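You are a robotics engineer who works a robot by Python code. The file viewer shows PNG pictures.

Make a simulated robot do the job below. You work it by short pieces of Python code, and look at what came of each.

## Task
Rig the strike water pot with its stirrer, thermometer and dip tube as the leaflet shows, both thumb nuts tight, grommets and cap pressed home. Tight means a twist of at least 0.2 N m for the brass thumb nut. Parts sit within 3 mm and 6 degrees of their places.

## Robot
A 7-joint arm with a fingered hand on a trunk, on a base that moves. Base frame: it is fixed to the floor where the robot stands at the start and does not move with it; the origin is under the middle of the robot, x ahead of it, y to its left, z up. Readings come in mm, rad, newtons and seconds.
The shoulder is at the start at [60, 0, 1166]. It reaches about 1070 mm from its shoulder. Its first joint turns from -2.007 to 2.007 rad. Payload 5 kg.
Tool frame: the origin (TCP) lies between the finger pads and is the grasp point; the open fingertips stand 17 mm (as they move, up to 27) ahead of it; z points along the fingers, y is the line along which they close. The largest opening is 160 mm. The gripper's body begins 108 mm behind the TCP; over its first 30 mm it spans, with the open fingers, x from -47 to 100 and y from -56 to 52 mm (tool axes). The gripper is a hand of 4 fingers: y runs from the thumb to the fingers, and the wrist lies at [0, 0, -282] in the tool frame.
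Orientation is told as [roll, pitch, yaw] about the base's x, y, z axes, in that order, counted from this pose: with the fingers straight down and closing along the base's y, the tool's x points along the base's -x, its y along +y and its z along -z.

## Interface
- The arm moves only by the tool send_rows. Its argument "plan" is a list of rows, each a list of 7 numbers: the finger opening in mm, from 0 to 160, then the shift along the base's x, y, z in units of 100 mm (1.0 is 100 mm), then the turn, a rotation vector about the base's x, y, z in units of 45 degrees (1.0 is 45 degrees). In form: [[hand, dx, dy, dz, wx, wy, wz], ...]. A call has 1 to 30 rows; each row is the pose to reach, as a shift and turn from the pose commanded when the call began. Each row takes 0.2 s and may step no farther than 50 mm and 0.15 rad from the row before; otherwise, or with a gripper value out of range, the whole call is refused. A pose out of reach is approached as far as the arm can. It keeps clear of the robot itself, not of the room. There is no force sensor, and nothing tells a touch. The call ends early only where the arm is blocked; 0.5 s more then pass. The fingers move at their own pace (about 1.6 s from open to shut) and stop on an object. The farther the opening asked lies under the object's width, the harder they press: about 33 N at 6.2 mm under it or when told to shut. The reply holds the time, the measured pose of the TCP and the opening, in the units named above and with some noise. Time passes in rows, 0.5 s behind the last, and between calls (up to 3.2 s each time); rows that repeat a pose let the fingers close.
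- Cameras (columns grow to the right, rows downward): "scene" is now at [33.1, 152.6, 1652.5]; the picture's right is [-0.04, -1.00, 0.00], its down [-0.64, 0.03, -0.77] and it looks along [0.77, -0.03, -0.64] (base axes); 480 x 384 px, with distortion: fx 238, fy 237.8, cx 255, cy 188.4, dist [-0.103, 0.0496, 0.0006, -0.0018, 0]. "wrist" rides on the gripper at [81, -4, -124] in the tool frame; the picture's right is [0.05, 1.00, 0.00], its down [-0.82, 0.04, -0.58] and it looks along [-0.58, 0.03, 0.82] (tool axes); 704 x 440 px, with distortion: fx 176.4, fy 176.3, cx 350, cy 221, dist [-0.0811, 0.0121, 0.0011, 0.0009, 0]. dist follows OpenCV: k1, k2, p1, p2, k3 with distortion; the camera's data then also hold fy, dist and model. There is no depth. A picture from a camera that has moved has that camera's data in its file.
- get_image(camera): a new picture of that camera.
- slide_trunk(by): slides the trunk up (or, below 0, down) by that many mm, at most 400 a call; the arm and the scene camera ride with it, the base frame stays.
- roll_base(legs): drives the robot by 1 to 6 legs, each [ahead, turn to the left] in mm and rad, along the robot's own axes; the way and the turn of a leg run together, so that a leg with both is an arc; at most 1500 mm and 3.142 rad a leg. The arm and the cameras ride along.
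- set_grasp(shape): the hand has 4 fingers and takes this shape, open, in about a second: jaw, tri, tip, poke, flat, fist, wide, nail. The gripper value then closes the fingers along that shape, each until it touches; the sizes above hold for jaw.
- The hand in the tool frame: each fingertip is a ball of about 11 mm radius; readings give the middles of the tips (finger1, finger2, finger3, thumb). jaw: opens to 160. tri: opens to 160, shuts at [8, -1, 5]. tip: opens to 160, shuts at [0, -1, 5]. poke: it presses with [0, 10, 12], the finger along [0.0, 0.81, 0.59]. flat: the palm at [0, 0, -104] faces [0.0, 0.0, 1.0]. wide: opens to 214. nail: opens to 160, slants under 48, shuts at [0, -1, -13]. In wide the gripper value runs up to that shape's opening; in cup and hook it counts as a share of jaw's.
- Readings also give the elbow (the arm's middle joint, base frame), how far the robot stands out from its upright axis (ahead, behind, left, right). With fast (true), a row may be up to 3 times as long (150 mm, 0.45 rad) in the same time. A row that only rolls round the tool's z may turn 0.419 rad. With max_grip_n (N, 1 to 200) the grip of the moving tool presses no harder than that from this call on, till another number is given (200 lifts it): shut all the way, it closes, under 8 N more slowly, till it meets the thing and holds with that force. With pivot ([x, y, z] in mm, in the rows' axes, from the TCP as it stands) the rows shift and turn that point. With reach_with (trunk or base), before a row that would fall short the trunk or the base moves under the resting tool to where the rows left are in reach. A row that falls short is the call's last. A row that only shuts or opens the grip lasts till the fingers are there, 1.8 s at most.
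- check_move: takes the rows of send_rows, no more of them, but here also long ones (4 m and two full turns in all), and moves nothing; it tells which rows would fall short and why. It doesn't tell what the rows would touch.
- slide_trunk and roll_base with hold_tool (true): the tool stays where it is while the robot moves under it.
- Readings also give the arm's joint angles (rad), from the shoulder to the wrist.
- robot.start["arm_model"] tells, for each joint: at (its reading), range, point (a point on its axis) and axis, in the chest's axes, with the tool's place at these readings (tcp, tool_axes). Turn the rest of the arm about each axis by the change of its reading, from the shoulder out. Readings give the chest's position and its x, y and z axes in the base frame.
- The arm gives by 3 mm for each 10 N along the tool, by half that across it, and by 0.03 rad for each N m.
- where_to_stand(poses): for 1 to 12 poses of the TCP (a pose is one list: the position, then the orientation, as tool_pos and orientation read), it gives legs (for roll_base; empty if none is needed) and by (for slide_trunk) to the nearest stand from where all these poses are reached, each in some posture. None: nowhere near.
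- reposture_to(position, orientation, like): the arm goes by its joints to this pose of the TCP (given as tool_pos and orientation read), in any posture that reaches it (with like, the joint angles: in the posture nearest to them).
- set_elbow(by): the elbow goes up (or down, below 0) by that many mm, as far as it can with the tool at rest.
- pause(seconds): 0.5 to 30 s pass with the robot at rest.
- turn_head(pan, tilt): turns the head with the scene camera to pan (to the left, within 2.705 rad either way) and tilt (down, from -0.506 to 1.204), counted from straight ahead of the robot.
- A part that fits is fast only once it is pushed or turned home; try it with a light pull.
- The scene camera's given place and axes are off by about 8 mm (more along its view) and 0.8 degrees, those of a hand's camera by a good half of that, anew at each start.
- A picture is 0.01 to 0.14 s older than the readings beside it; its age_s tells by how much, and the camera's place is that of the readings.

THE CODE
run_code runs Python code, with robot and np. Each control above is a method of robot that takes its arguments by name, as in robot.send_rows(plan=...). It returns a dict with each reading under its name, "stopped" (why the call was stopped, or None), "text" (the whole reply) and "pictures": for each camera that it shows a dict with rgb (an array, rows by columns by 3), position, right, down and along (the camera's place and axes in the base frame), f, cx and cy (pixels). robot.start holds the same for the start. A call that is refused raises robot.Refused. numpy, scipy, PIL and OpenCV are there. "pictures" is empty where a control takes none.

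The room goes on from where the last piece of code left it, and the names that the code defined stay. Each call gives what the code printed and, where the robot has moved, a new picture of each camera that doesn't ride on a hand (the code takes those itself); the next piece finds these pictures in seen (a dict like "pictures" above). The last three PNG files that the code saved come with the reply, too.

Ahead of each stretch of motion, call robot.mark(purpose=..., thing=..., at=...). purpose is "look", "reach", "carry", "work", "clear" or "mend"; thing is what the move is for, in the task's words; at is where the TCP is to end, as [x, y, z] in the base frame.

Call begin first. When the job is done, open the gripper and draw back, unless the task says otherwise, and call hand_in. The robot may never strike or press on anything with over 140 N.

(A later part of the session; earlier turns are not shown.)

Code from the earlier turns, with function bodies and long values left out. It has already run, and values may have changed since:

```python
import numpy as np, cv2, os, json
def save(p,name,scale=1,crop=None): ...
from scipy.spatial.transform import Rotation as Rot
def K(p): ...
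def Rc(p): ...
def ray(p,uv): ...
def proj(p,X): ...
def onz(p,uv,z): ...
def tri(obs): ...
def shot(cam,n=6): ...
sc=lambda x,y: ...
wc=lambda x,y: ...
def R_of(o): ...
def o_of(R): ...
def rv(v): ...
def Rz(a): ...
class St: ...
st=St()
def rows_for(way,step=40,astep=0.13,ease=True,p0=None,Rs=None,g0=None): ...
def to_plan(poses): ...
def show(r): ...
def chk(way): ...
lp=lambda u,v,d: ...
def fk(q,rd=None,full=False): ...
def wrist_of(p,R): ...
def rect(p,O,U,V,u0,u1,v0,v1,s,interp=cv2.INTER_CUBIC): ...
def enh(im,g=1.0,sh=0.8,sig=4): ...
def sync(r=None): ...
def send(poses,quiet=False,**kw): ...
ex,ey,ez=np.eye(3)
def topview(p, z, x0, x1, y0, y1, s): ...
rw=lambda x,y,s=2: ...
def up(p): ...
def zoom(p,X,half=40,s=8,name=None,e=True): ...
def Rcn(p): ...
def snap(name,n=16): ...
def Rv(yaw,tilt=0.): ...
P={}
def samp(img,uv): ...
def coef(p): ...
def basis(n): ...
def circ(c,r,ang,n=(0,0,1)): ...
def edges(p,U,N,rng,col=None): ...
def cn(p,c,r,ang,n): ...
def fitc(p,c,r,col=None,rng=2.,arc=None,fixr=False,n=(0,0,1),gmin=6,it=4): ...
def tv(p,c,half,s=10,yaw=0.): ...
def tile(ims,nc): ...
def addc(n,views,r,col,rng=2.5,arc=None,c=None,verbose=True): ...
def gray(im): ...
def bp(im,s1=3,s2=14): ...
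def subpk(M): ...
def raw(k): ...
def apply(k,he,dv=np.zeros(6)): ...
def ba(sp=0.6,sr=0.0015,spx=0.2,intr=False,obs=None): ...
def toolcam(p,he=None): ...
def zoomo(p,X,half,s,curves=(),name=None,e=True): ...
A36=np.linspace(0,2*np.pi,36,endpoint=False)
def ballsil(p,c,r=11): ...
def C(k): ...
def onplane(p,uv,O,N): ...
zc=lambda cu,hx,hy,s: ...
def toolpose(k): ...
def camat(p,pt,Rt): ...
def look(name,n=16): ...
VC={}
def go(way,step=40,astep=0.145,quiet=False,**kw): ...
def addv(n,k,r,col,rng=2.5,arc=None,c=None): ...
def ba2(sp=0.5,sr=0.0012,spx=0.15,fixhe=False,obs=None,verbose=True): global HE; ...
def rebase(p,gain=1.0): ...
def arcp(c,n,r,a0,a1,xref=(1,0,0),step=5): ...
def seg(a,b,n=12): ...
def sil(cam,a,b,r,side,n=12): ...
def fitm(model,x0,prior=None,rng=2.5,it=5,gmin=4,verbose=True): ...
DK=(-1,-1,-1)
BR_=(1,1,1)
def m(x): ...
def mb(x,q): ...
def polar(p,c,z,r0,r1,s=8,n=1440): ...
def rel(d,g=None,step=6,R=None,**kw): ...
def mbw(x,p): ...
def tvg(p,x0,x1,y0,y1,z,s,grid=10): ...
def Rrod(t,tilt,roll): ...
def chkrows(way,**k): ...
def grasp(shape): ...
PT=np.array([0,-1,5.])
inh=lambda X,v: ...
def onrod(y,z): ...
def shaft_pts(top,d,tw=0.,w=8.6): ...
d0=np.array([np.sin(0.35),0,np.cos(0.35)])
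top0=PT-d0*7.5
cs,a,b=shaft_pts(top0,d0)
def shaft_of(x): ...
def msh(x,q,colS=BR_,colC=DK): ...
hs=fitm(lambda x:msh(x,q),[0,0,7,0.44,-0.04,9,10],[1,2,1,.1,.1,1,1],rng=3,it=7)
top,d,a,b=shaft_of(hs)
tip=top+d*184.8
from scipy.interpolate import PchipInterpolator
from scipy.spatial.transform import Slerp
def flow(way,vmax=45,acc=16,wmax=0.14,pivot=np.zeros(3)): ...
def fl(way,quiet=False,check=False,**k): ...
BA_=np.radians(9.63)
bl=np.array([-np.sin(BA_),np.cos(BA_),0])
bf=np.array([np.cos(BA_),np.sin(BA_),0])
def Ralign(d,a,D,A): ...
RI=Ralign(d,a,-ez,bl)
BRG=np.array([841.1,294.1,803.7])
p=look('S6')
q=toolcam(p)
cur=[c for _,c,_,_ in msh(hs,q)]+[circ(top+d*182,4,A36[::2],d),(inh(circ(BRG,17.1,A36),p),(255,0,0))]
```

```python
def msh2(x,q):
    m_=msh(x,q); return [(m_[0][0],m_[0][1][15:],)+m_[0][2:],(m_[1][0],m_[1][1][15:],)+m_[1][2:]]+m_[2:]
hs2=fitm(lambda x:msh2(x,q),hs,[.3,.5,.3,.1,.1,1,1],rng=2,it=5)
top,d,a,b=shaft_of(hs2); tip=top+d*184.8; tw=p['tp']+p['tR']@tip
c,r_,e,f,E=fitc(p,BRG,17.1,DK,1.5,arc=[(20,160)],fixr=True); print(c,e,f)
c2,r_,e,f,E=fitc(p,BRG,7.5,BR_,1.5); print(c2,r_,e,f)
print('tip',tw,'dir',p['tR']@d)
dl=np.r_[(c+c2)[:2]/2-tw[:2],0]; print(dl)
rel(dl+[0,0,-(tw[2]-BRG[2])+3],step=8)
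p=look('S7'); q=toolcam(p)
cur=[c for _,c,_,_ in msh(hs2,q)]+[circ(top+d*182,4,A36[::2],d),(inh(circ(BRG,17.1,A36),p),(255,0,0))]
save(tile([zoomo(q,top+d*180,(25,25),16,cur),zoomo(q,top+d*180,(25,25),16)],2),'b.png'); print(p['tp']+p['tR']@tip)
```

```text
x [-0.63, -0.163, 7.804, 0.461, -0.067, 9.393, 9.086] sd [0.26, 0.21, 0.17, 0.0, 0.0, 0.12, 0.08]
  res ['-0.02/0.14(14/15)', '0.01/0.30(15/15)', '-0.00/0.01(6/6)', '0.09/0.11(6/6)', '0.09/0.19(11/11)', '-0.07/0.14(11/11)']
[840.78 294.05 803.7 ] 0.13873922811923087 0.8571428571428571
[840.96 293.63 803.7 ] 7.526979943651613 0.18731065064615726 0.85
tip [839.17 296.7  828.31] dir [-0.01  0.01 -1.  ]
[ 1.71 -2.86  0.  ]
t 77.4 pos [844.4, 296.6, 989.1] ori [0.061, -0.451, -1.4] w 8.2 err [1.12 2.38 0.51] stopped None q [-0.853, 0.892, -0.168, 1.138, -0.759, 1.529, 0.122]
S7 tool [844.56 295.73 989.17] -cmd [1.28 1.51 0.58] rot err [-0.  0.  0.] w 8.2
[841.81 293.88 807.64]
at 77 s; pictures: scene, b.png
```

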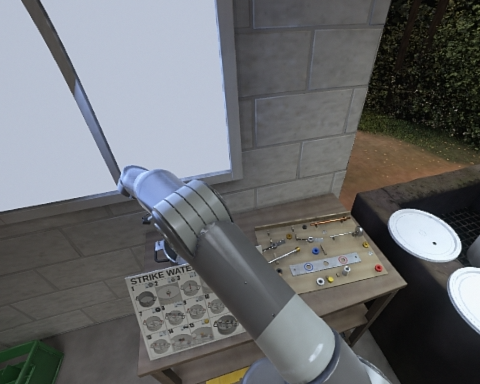

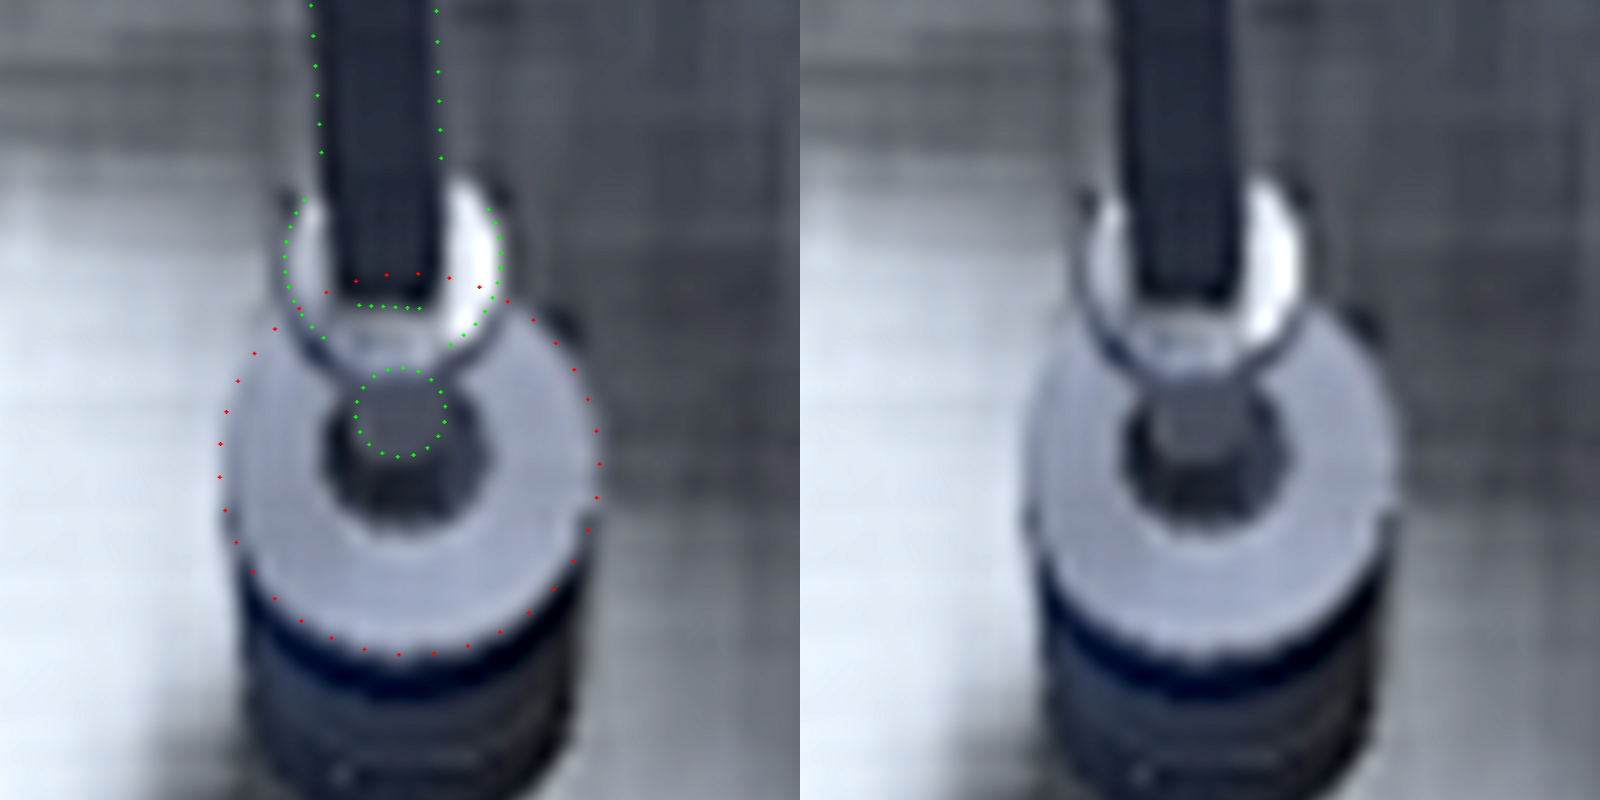

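```python
p0=st.p.copy()
send([(p0+np.array(v),st.R,0) for v in [(-.5,0,-4),(-.7,.2,-8),(-1,.4,-13),(-1.4,.7,-18),(-1.8,1,-22),(-2,1.2,-25),(-2,1.2,-27)]])
p=look('S8'); q=toolcam(p); print(st.last['fingertips'])
cur=[c for _,c,_,_ in msh(hs2,q)]+[(inh(circ(BRG,17.1,A36),p),(255,0,0))]
save(tile([zoomo(q,top,(25,25),16,cur),zoomo(q,top+d*160,(25,25),16,cur)],2),'b.png'); print(p['tp']+p['tR']@tip)
```

```text
t 78.8 pos [843.7, 296.9, 964.0] ori [0.062, -0.454, -1.401] w 8.5 err [2.42 1.48 2.41] stopped None q [-0.853, 0.918, -0.161, 1.154, -0.745, 1.48, 0.162]
S8 tool [843.31 296.99 964.43] -cmd [2.03 1.57 2.84] rot err [-0.  0.  0.] w 8.5
[[29.6, 93.8, 3.4], [0.0, 12.9, 4.5], [-30.0, 108.3, -1.5], [0.0, -14.6, 3.0]]
[840.81 294.97 782.9 ]
at 79 s; pictures: scene, b.png
```

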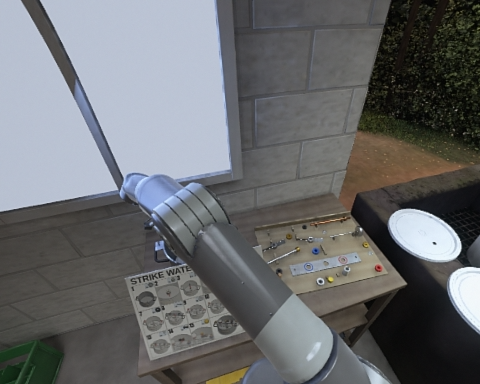

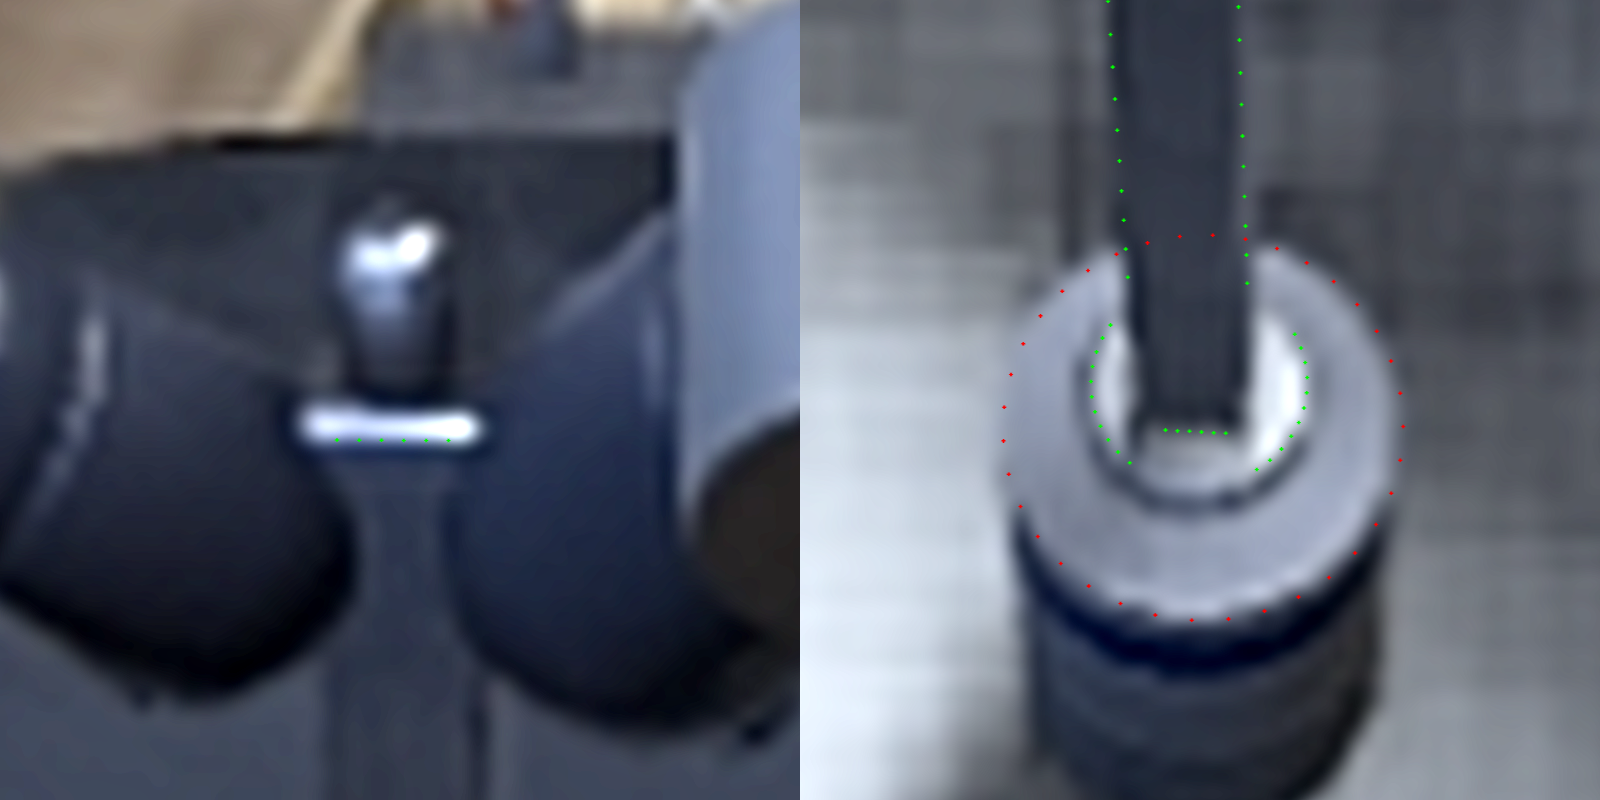

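```python
robot.mark(purpose='clear',thing='stirrer shaft',at=[850.,280.,1025.])
rel([-1,0,1.5],quiet=True)
rel([0,0,0],g=44,quiet=True)
fl([(st.p+[0,0,30],None,44),((850,280,1025),Rv(-np.pi/2+BA_,0.2),60)])
p=look('S9'); save(up(p),'a.png',2)
AX=seg(BRG,BRG+[0,0,172],20)
zoomo(p,BRG+[0,0,100],(40,75),7,[AX],'b.png')
save(tile([tvg(VC[k],825,925,-95,45,778,5.5) for k in('S1','T1')]+[tvg(VC[k],830,930,-265,-125,778,5.5) for k in('T2','T1')],2),'c.png')
```

```text
t 82.0 pos [849.5, 283.0, 1026.1] ori [0.0, -0.203, -1.404] w 59.8 err [-0.5  3.   1.1] stopped None q [-0.684, 0.784, -0.073, 1.169, -0.581, 1.503, -0.023]
S9 tool [ 850.25  281.64 1025.73] -cmd [0.25 1.64 0.73] rot err [-0. -0. -0.] w 59.8
at 82 s; pictures: scene, a.png, b.png, c.png
```

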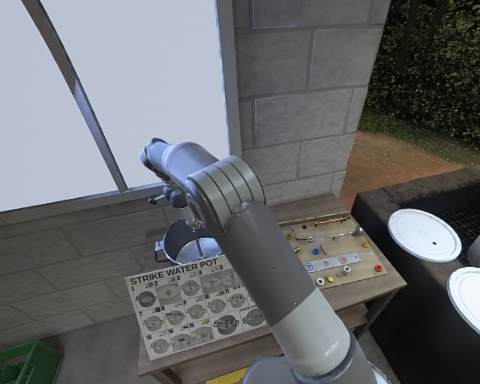

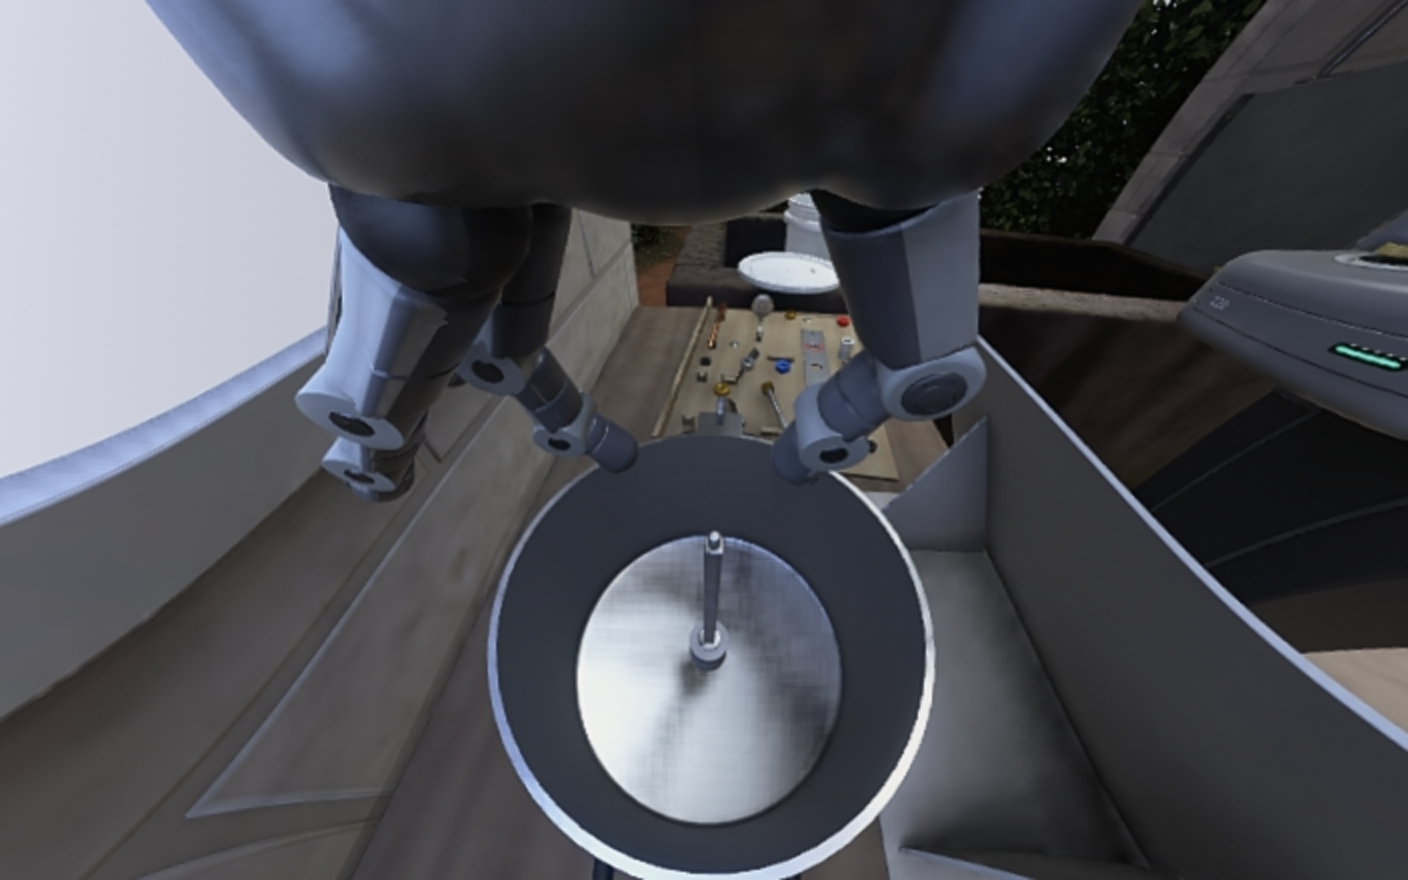

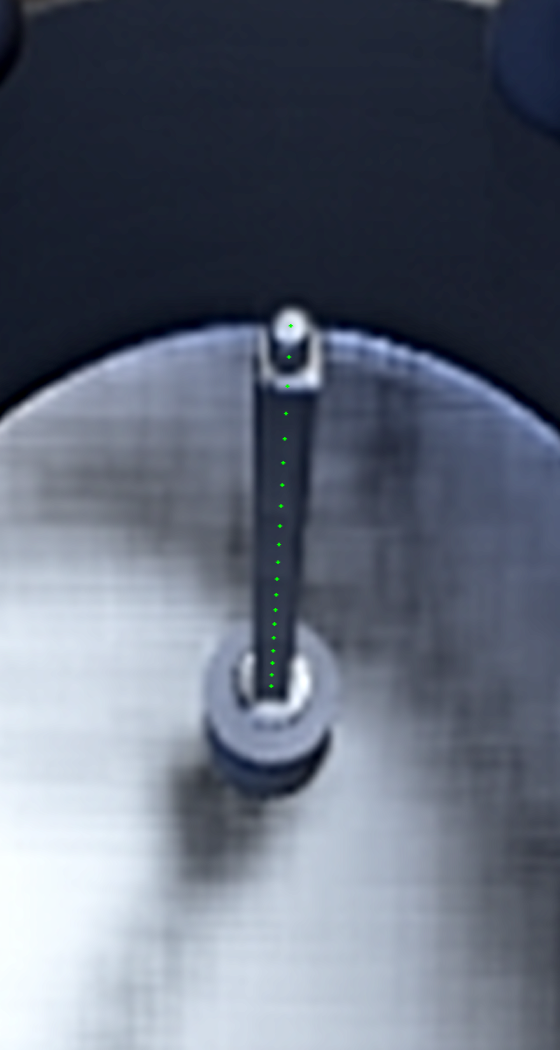

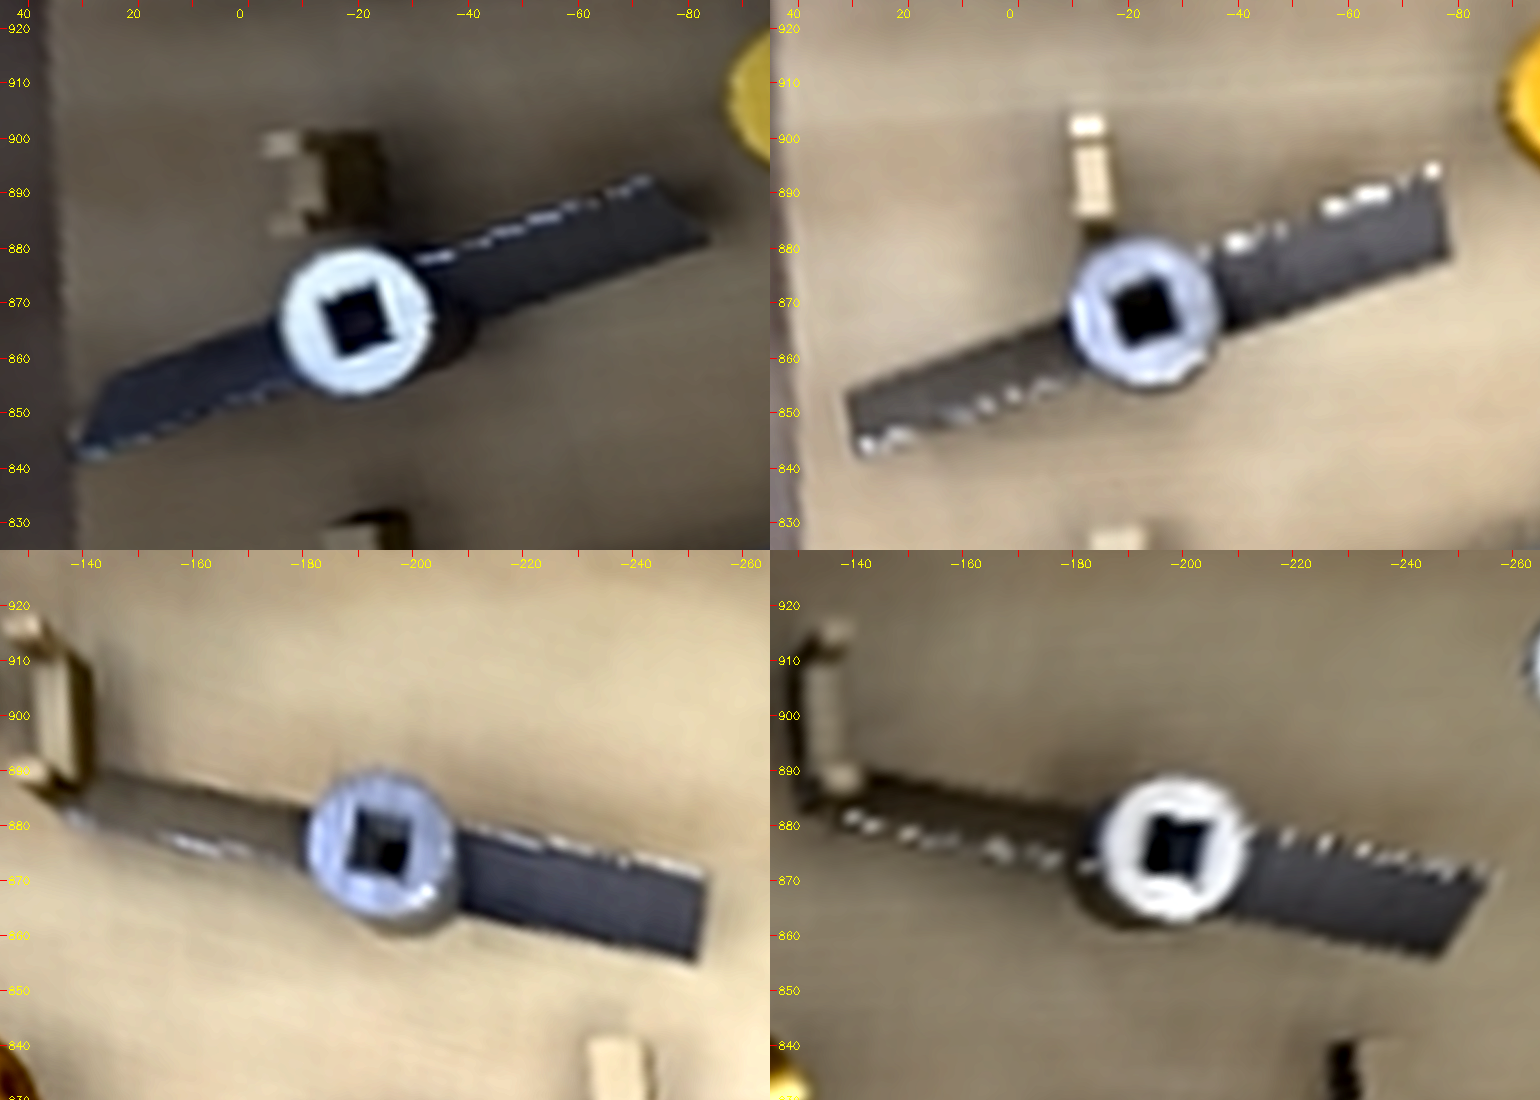

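```python
gP=np.array([875.7,-195.9,783.5]); RP2=Rv(np.radians(-101.3))
robot.mark(purpose='reach',thing='lower paddle',at=list(map(float,gP)))
grasp('jaw')
fl([((868,130,1010),Rv(-1.55),42),((876,-120,900),RP2,42),((876,-190,840),RP2,42),(gP+[0,0,28],RP2,42)],check=True)
p=look('P1'); print(st.last['fingertips'])
c,r_,e,f,E=fitc(p,P['pad2'],12.8,DK,2.5); print(c,r_,e,f)
zoomo(p,P['pad2'],(60,70),8,[circ(c,r_,A36)],'a.png');
```

```text
82.9 jaw 159.6 [[30.3, 91.7, 6.0], [0.2, 87.6, 7.0], [-30.0, 90.3, 9.2], [-0.4, -90.2, 5.6]]
t 86.2 pos [875.9, -195.1, 809.5] ori [-0.002, 0.0, -1.772] w 42.4 err [ 0.2  0.8 -2. ] stopped None q [0.136, 0.979, -0.075, 1.4, -0.145, 0.895, -0.377]
P1 tool [ 876.26 -195.45  809.7 ] -cmd [ 0.56  0.45 -1.8 ] rot err [ 0.  0. -0.] w 42.4
[[29.8, 31.0, 5.9], [0.8, 32.1, 6.0], [-30.0, 31.2, 6.0], [-0.2, -33.9, 4.2]]
[ 874.64 -195.12  783.09] 12.64381839478667 0.1588549390772078 1.0
at 86 s; pictures: scene, a.png
```

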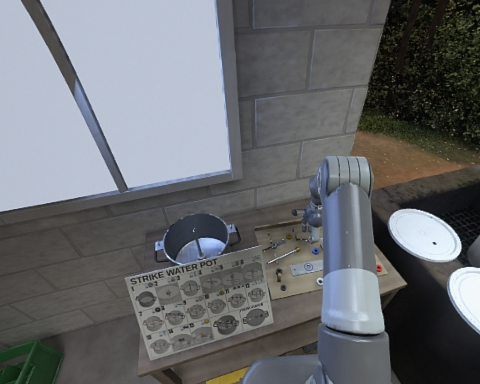

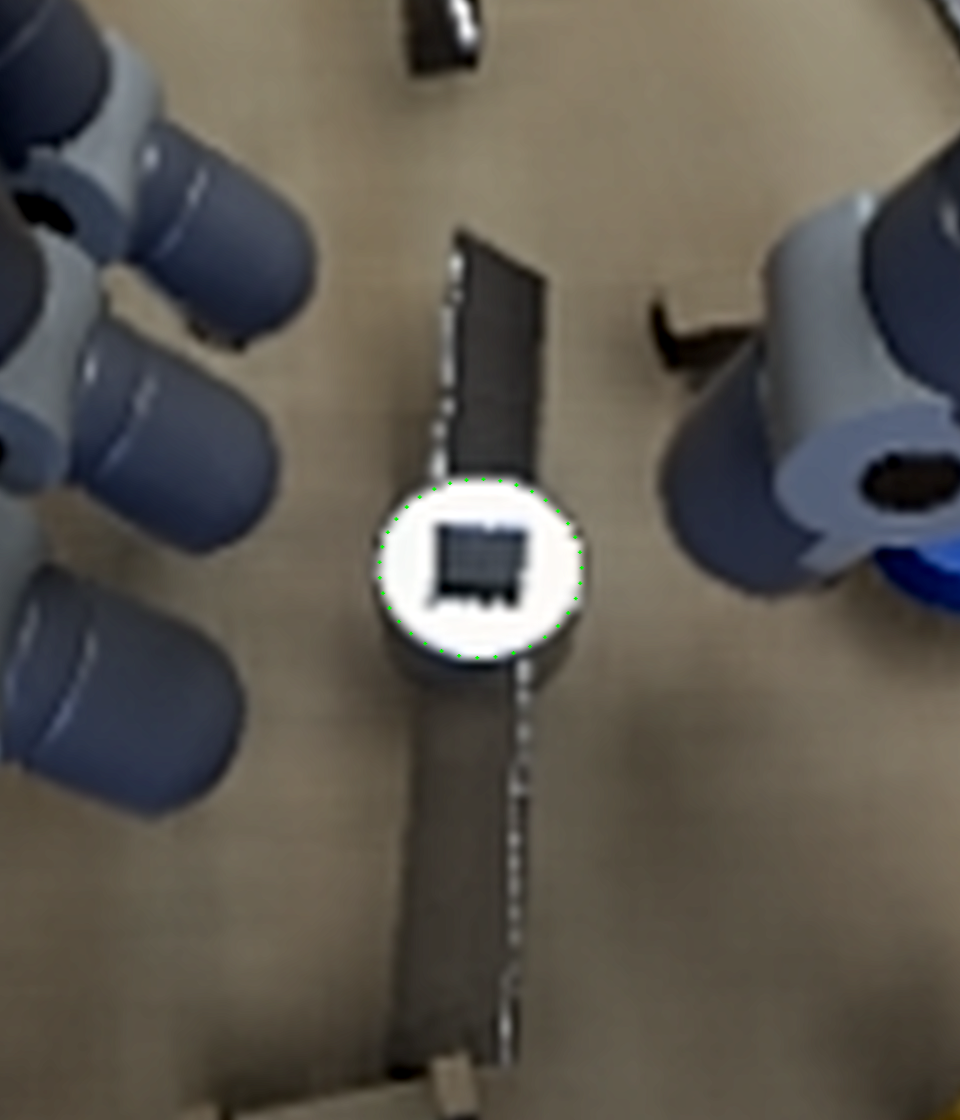

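```python
def padm(cam,c,Rm,dims,which='all',cb=BR_):
    """c: hub top centre; Rm columns: blade dir, side, down"""
    r,L,hw,hh,zb=dims; W=lambda *v:c+Rm@np.array(v,float); out=[(cam,arcp(c,Rm[:,2],r,0,355,Rm[:,0],8),DK,c)]
    for s in (1,-1):
        mid=W(s*35,0,zb)
        out+=[(cam,seg(W(s*20,s*hw,zb+hh),W(s*(L-4),s*hw,zb+hh),10),cb,mid),(cam,seg(W(s*20,-s*hw,zb-hh),W(s*(L-4),-s*hw,zb-hh),10),cb,mid),(cam,seg(W(s*L,s*hw*.6,zb+hh*.6),W(s*L,-s*hw*.6,zb-hh*.6),5),cb,mid)]
    return out
def m(x):
    c=np.array([x[0],x[1],x[2]]); Rm=Rv(x[3]); o=[]
    for k in('P1','T2','T1'):
        mm=padm(VC[k],c,Rm,x[4:]); o+=mm[:3]+mm[4:]
    return o
xp=fitm(m,[874.6,-195.3,783,np.radians(-101.3),12.7,58,6.5,5,8],[1,1,1,.05,1,3,2,3,3],rng=2); PD=xp[4:]; print(np.degrees(xp[3]))
zoomo(p,P['pad2'],(50,70),8,fitm.X[:6],'a.png')
rebase(p,0.7)
gP=np.r_[c[:2]+RP2[:2,1]*1.0,783.5]
go([(gP+[0,0,8],RP2,38,10),(gP,RP2,38,4)])
r=go([(gP,RP2,18)],max_grip_n=8); print(r['fingertips'])
r=send([(gP,RP2,18)]*3); print(r['fingertips'])
p=look('P2'); zoomo(p,P['pad2'],(60,70),8,fitm.X[:6],'b.png');
```

```text
x [874.728, -195.726, 782.339, -1.792, 12.601, 57.586, 6.308, 4.949, 5.959] sd [0.04, 0.06, 0.12, 0.0, 0.04, 0.18, 0.04, 0.21, 0.25]
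  res ['-0.11/0.23(45/45)', '-0.13/0.29(10/10)', '0.02/0.40(10/10)', '-0.17/0.15(10/10)', '0.18/0.24(8/10)', '0.74/0.06(5/5)', '0.14/0.38(45/45)', '-0.12/0.27(10/10)', '0.31/0.54(7/10)', '0.18/0.21(10/10)', '-0.37/0.41(10/10)', '-0.51/0.05(5/5)', '0.10/0.25(44/45)', '0.00/0.25(10/10)', '0.33/0.42(9/10)', '0.05/0.22(10/10)', '0.12/0.48(9/10)', '0.02/0.07(5/5)']
-102.68853705204522
t 87.2 pos [875.4, -192.9, 787.2] ori [0.001, 0.0, -1.769] w 38.3 err [-0.22  2.41  3.7 ] stopped None q [0.138, 1.019, -0.072, 1.391, -0.133, 0.853, -0.363]
t 88.1 pos [874.9, -192.6, 786.9] ori [-0.001, 0.002, -1.771] w 23.7 err [-0.72  2.71  3.4 ] stopped None q [0.136, 1.019, -0.072, 1.391, -0.134, 0.855, -0.363]
[[30.6, 21.5, 5.7], [0.1, 21.9, 5.9], [-29.8, 22.4, 5.0], [-0.3, -23.1, 4.2]]
t 88.8 pos [875.4, -193.9, 786.9] ori [0.001, 0.002, -1.771] w 21.5 err [-0.22  1.41  3.4 ] stopped None q [0.138, 1.018, -0.072, 1.395, -0.133, 0.852, -0.363]
[[30.2, 20.7, 4.0], [0.2, 21.3, 6.9], [-29.7, 19.9, 5.5], [-0.4, -21.9, 3.9]]
P2 tool [ 875.5  -194.82  786.61] -cmd [-0.13  0.49  3.11] rot err [-0. -0. -0.] w 21.5
at 89 s; pictures: scene, a.png, b.png
```

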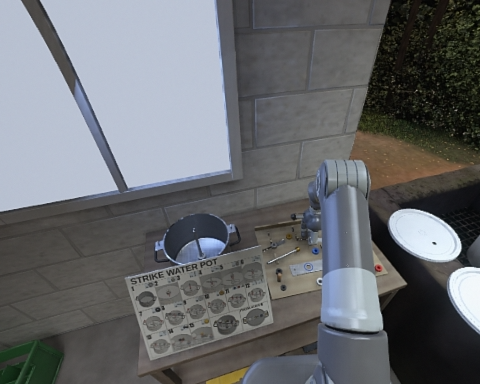

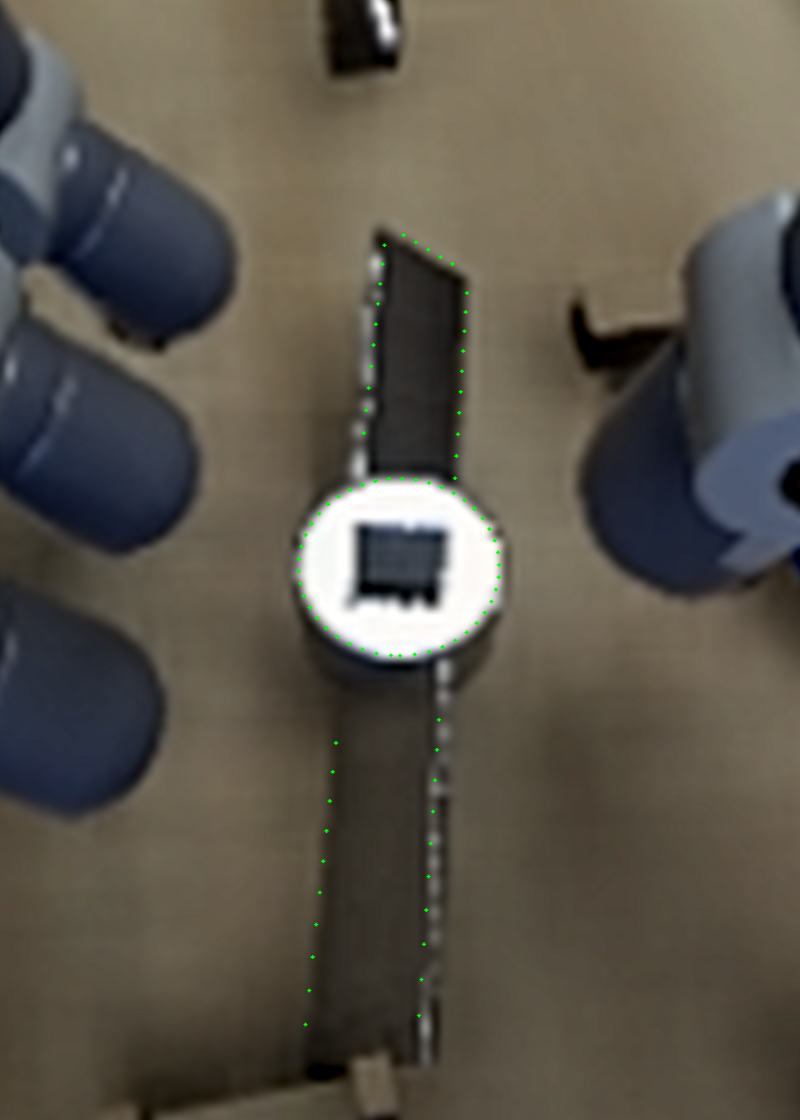

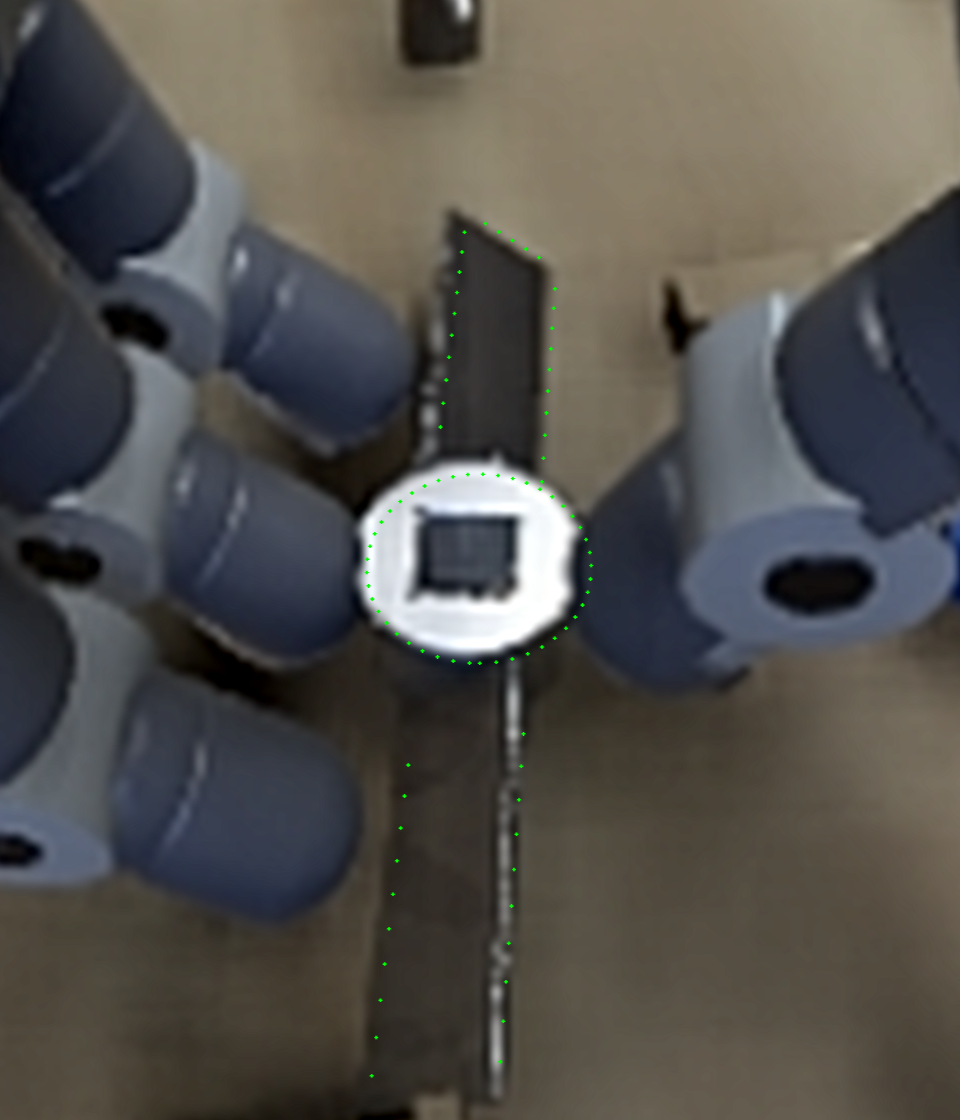

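```python
r=send([(gP,RP2,14.5)]*4,max_grip_n=10); print(r['fingertips'])
q2=toolcam(VC['P2']); 
r=go([(gP+[0,-1.5,18],RP2,14.5,5)]); print(r['fingertips'])
p=look('P3'); q=toolcam(p)
def padfit(q,x0,cb=BR_,idx=(0,1,2,3,4,5,6),rng=3,prior=[2,2,1,.1,.1,.1]):
    return fitm(lambda x:[f for i,f in enumerate(padm(q,x[:3],rv(x[3:6]),PD,cb=cb)) if i in idx],x0,prior,rng=rng,it=6)
hp=padfit(q,[-1,0,4.3,0,0,0.02],idx=(0,1,2,4,5,6))
save(tile([zoomo(q2,[0,0,4],(50,70),7),zoomo(q,[0,0,4],(50,70),7,fitm.X)],2),'a.png')
```

```text
t 89.8 pos [875.5, -193.9, 786.9] ori [0.001, 0.002, -1.769] w 20.6 err [-0.12  1.41  3.4 ] stopped None q [0.138, 1.018, -0.072, 1.396, -0.133, 0.85, -0.363]
[[30.3, 18.7, 5.4], [0.2, 21.3, 6.9], [-29.6, 17.8, 4.7], [-0.4, -21.9, 3.9]]
t 91.1 pos [875.7, -196.9, 804.0] ori [-0.001, 0.002, -1.771] w 19.8 err [ 0.08 -0.09  2.5 ] stopped None q [0.14, 0.99, -0.075, 1.398, -0.141, 0.881, -0.374]
[[30.3, 18.7, 5.4], [0.2, 21.3, 6.9], [-29.6, 17.8, 4.7], [-0.4, -21.9, 3.9]]
P3 tool [ 876.05 -197.24  803.48] -cmd [ 0.43 -0.43  1.98] rot err [ 0.  0. -0.] w 19.8
x [-1.58, 1.208, 3.215, 0.05, 0.028, 0.043] sd [0.32, 0.06, 0.51, 0.01, 0.0, 0.0]
  res ['-0.11/0.26(40/45)', '-0.02/0.44(5/10)', '0.07/0.44(10/10)', '-0.24/0.19(9/10)', '0.10/0.64(9/10)', '0.12/0.08(5/5)']
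at 91 s; pictures: scene, a.png
```

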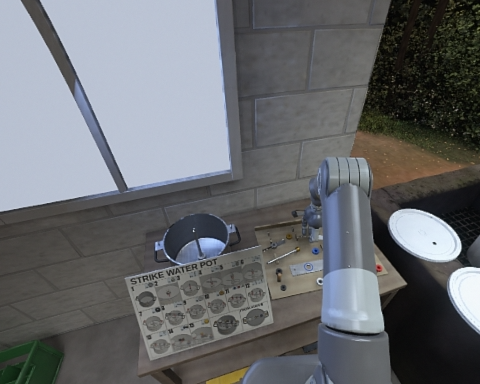

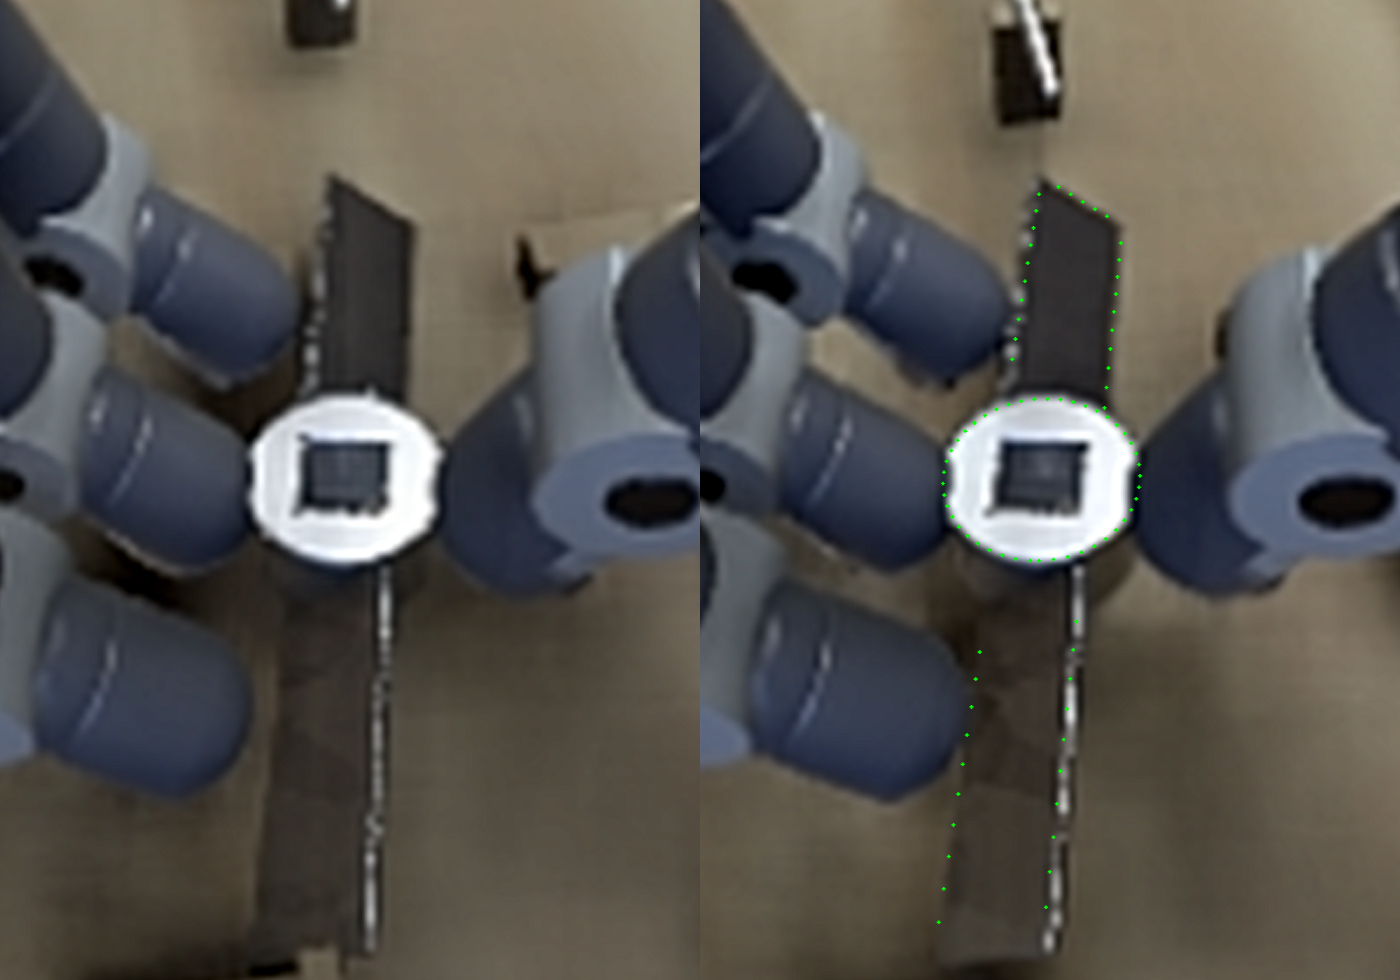

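```python
robot.mark(purpose='carry',thing='lower paddle',at=[841.,294.,880.])
Rp=rv(hp[3:]); RI=Ralign(Rp[:,2],Rp[:,0],-ez,bl); hbot=hp[:3]+Rp[:,2]*16
AXY=np.array([841.1,294.1,0])
fl([((878,-185,860),None,None),((872,20,985),RI,None),(AXY+bf*25-bl*60+[0,0,992],RI,None),(AXY+bf*22+[0,0,984],RI,None)],pivot=hbot,vmax=40,acc=10,check=True)
p=look('P4',24); q=toolcam(p); print(st.last['fingertips']); save(up(p),'a.png',2)
def sqpts(c,w,yaw,n=8):
    Rq=Rz(yaw); cs=[np.array(c)+Rq@np.array([i,j,0])*w/2 for i,j in((1,1),(-1,1),(-1,-1),(1,-1),(1,1))]
    return [seg(cs[i],cs[i+1],n) for i in range(4)]
ST=AXY+[0,0,967.7]
save(tile([zoomo(VC[k],ST,(22,22),18,[np.vstack(sqpts(ST,10,BA_)),circ(ST+[0,0,8.5],2,A36[::4])]) for k in('S9','P4')],2),'b.png')
```

```text
t 95.2 pos [859.6, 301.4, 1005.6] ori [0.047, -0.028, -1.359] w 19.3 err [-1.51  2.27  2.5 ] stopped None q [-0.578, 0.763, 0.035, 1.244, -0.433, 1.293, -0.037]
P4 tool [ 860.4   300.59 1005.6 ] -cmd [-0.71  1.46  2.5 ] rot err [0. 0. 0.] w 19.3
[[30.5, 16.0, 4.8], [0.2, 21.3, 6.9], [-30.6, 17.0, 3.8], [-0.1, -21.7, 4.1]]
at 95 s; pictures: scene, a.png, b.png
```

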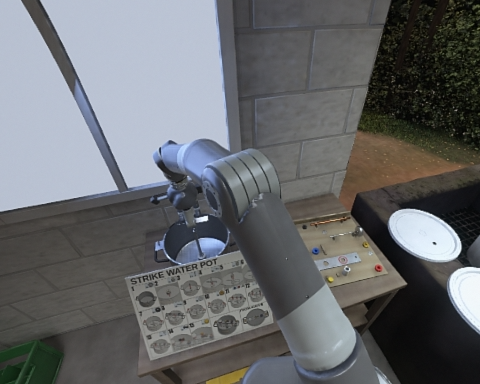

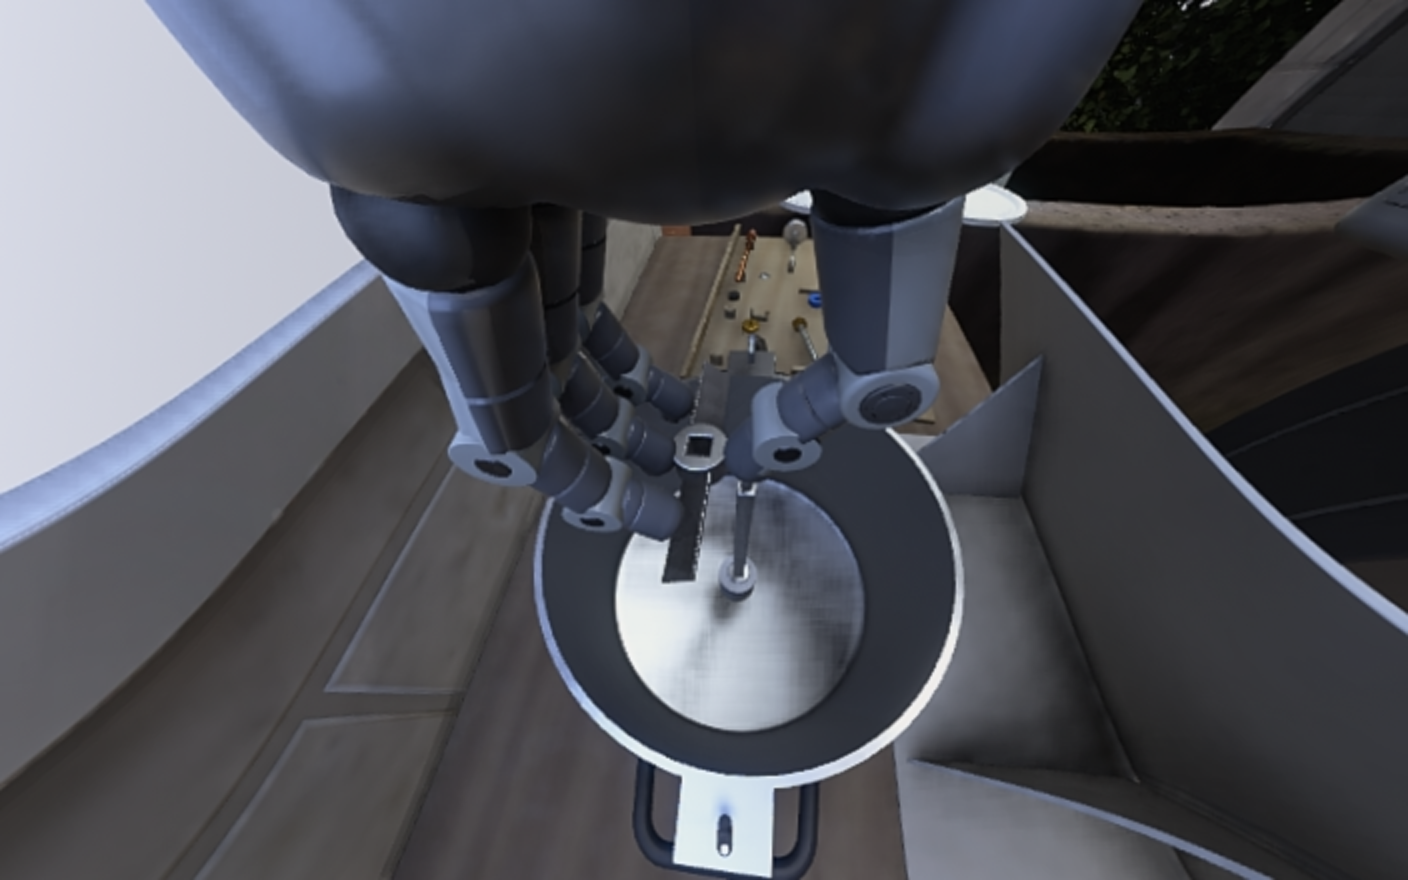

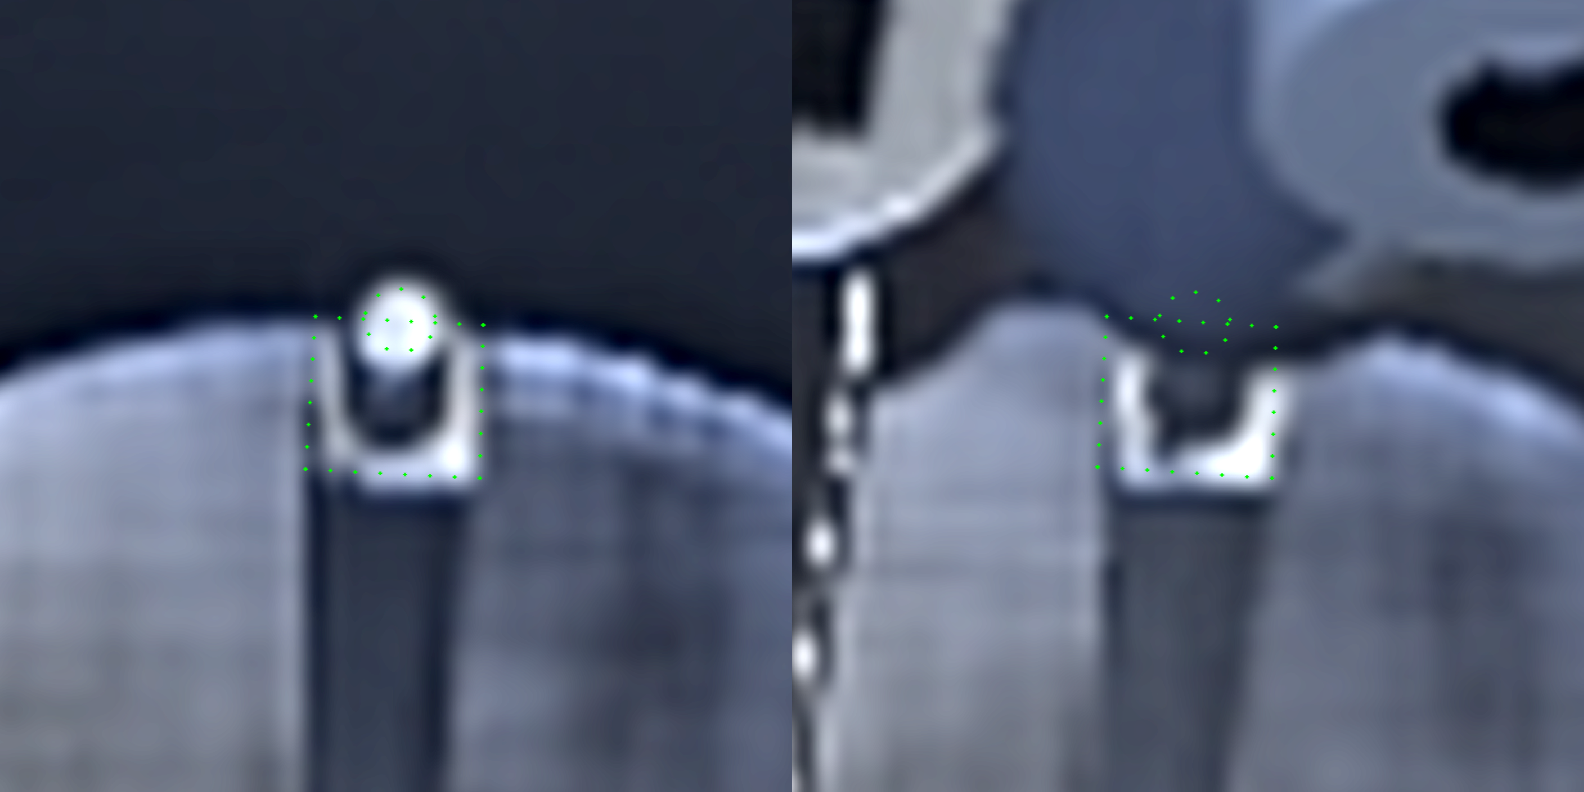

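```python
def rimfix(p,arcs=((15,200),),verbose=True,r_in=122.85,r_out=127.4,c=np.array([841.3,293.9,930.])):
    """shift the view so that the rim falls on its known place"""
    def m(x):
        o=[]
        for a0,a1 in arcs: o+=[(p,arcp(c+x[:3],ez,r_in+x[3],a0,a1,step=3),BR_,c),(p,arcp(c+x[:3],ez,r_out-x[3],a0,a1,step=3),DK,c)]
        return o
    x=fitm(m,[0,0,0,0],[1,1,1,.5],rng=2.5,verbose=verbose); o=dict(p); o['position']=p['position']-x[:3]; o['tp']=p['tp']-x[:3]; return o
F={}
for k,arcs in (('S9',((-15,80),(120,215))),('P4',((10,80),(120,215))),('B7',((-5,80),(120,205))),('B3',((-5,80),(120,205))),('S6',((-20,60),(140,220)))):
    F[k]=rimfix(VC[k],arcs)
for k in('S9','P4','S6'):
    c,r_,e,f,E=fitc(F[k],BRG,17.1,DK,1.5,arc=[(30,170)],fixr=True); print(k,'bearing',c,e,f)
c,r_,e,f,E=fitc(F['S9'],AXY+[0,0,976.2],2.5,DK,1.5); print('tip',c,r_,e,f)
hp=padfit(q,hp,idx=(0,1,2,3))
a=zoomo(q,[20,0,4],(35,50),9,fitm.X)
CB=AXY+[0,0,810.7]
save(tile([a]+[zoomo(F[k],CB,(14,14),24,[np.vstack(sqpts(CB,9.5,BA_,4))]) for k in('S9','P4')],3),'a.png')
```

```text
x [-0.344, 1.049, 0.825, 0.042] sd [0.03, 0.04, 0.07, 0.02]
  res ['-0.00/0.15(32/32)', '0.04/0.12(32/32)', '0.02/0.12(32/32)', '-0.09/0.21(32/32)']
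x [-0.793, 0.803, 0.729, 0.015] sd [0.04, 0.05, 0.08, 0.02]
  res ['-0.01/0.14(24/24)', '0.01/0.14(24/24)', '0.02/0.14(32/32)', '-0.04/0.14(32/32)']
x [-1.535, 0.846, -0.232, 0.055] sd [0.03, 0.05, 0.07, 0.02]
  res ['-0.04/0.15(28/29)', '0.01/0.19(29/29)', '0.02/0.15(29/29)', '-0.07/0.17(29/29)']
x [0.26, 0.695, 0.368, 0.054] sd [0.03, 0.04, 0.07, 0.02]
  res ['-0.05/0.15(28/29)', '0.01/0.15(28/29)', '0.03/0.17(29/29)', '-0.04/0.14(29/29)']
x [-0.891, 0.961, 0.474, 0.096] sd [0.03, 0.06, 0.07, 0.03]
  res ['0.08/0.22(27/27)', '0.04/0.25(20/27)', '-0.07/0.15(27/27)', '-0.04/0.18(23/27)']
S9 bearing [841.33 293.38 803.7 ] 0.10024705205043644 0.9428571428571428
P4 bearing [841.34 293.87 803.7 ] 0.18037975266198894 1.0
S6 bearing [841.7  293.29 803.7 ] 0.12175045229577612 0.9142857142857143
tip [841.32 294.01 976.2 ] 2.3942576004203815 0.27024858465355756 1.0
x [-2.929, 1.928, 3.986, 0.105, -0.018, 0.055] sd [0.18, 0.08, 0.31, 0.01, 0.01, 0.0]
  res ['-0.03/0.30(39/45)', '0.16/0.43(5/10)', '-0.12/0.45(8/10)', '0.08/0.11(5/5)']
at 95 s; pictures: none, as the robot has not moved
```

```python
im=tile([zoomo(q,[20,0,4],(35,50),9,fitm.X),zoomo(q,[20,0,4],(35,50),9)],2); save(im,'p1.png')
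save(tile([zoomo(F[k],CB,(14,14),24,[np.vstack(sqpts(CB,9.5,BA_,4))]) for k in('S9','P4')],2),'p2.png')
```

```text
at 95 s; pictures: p1.png, p2.png
```

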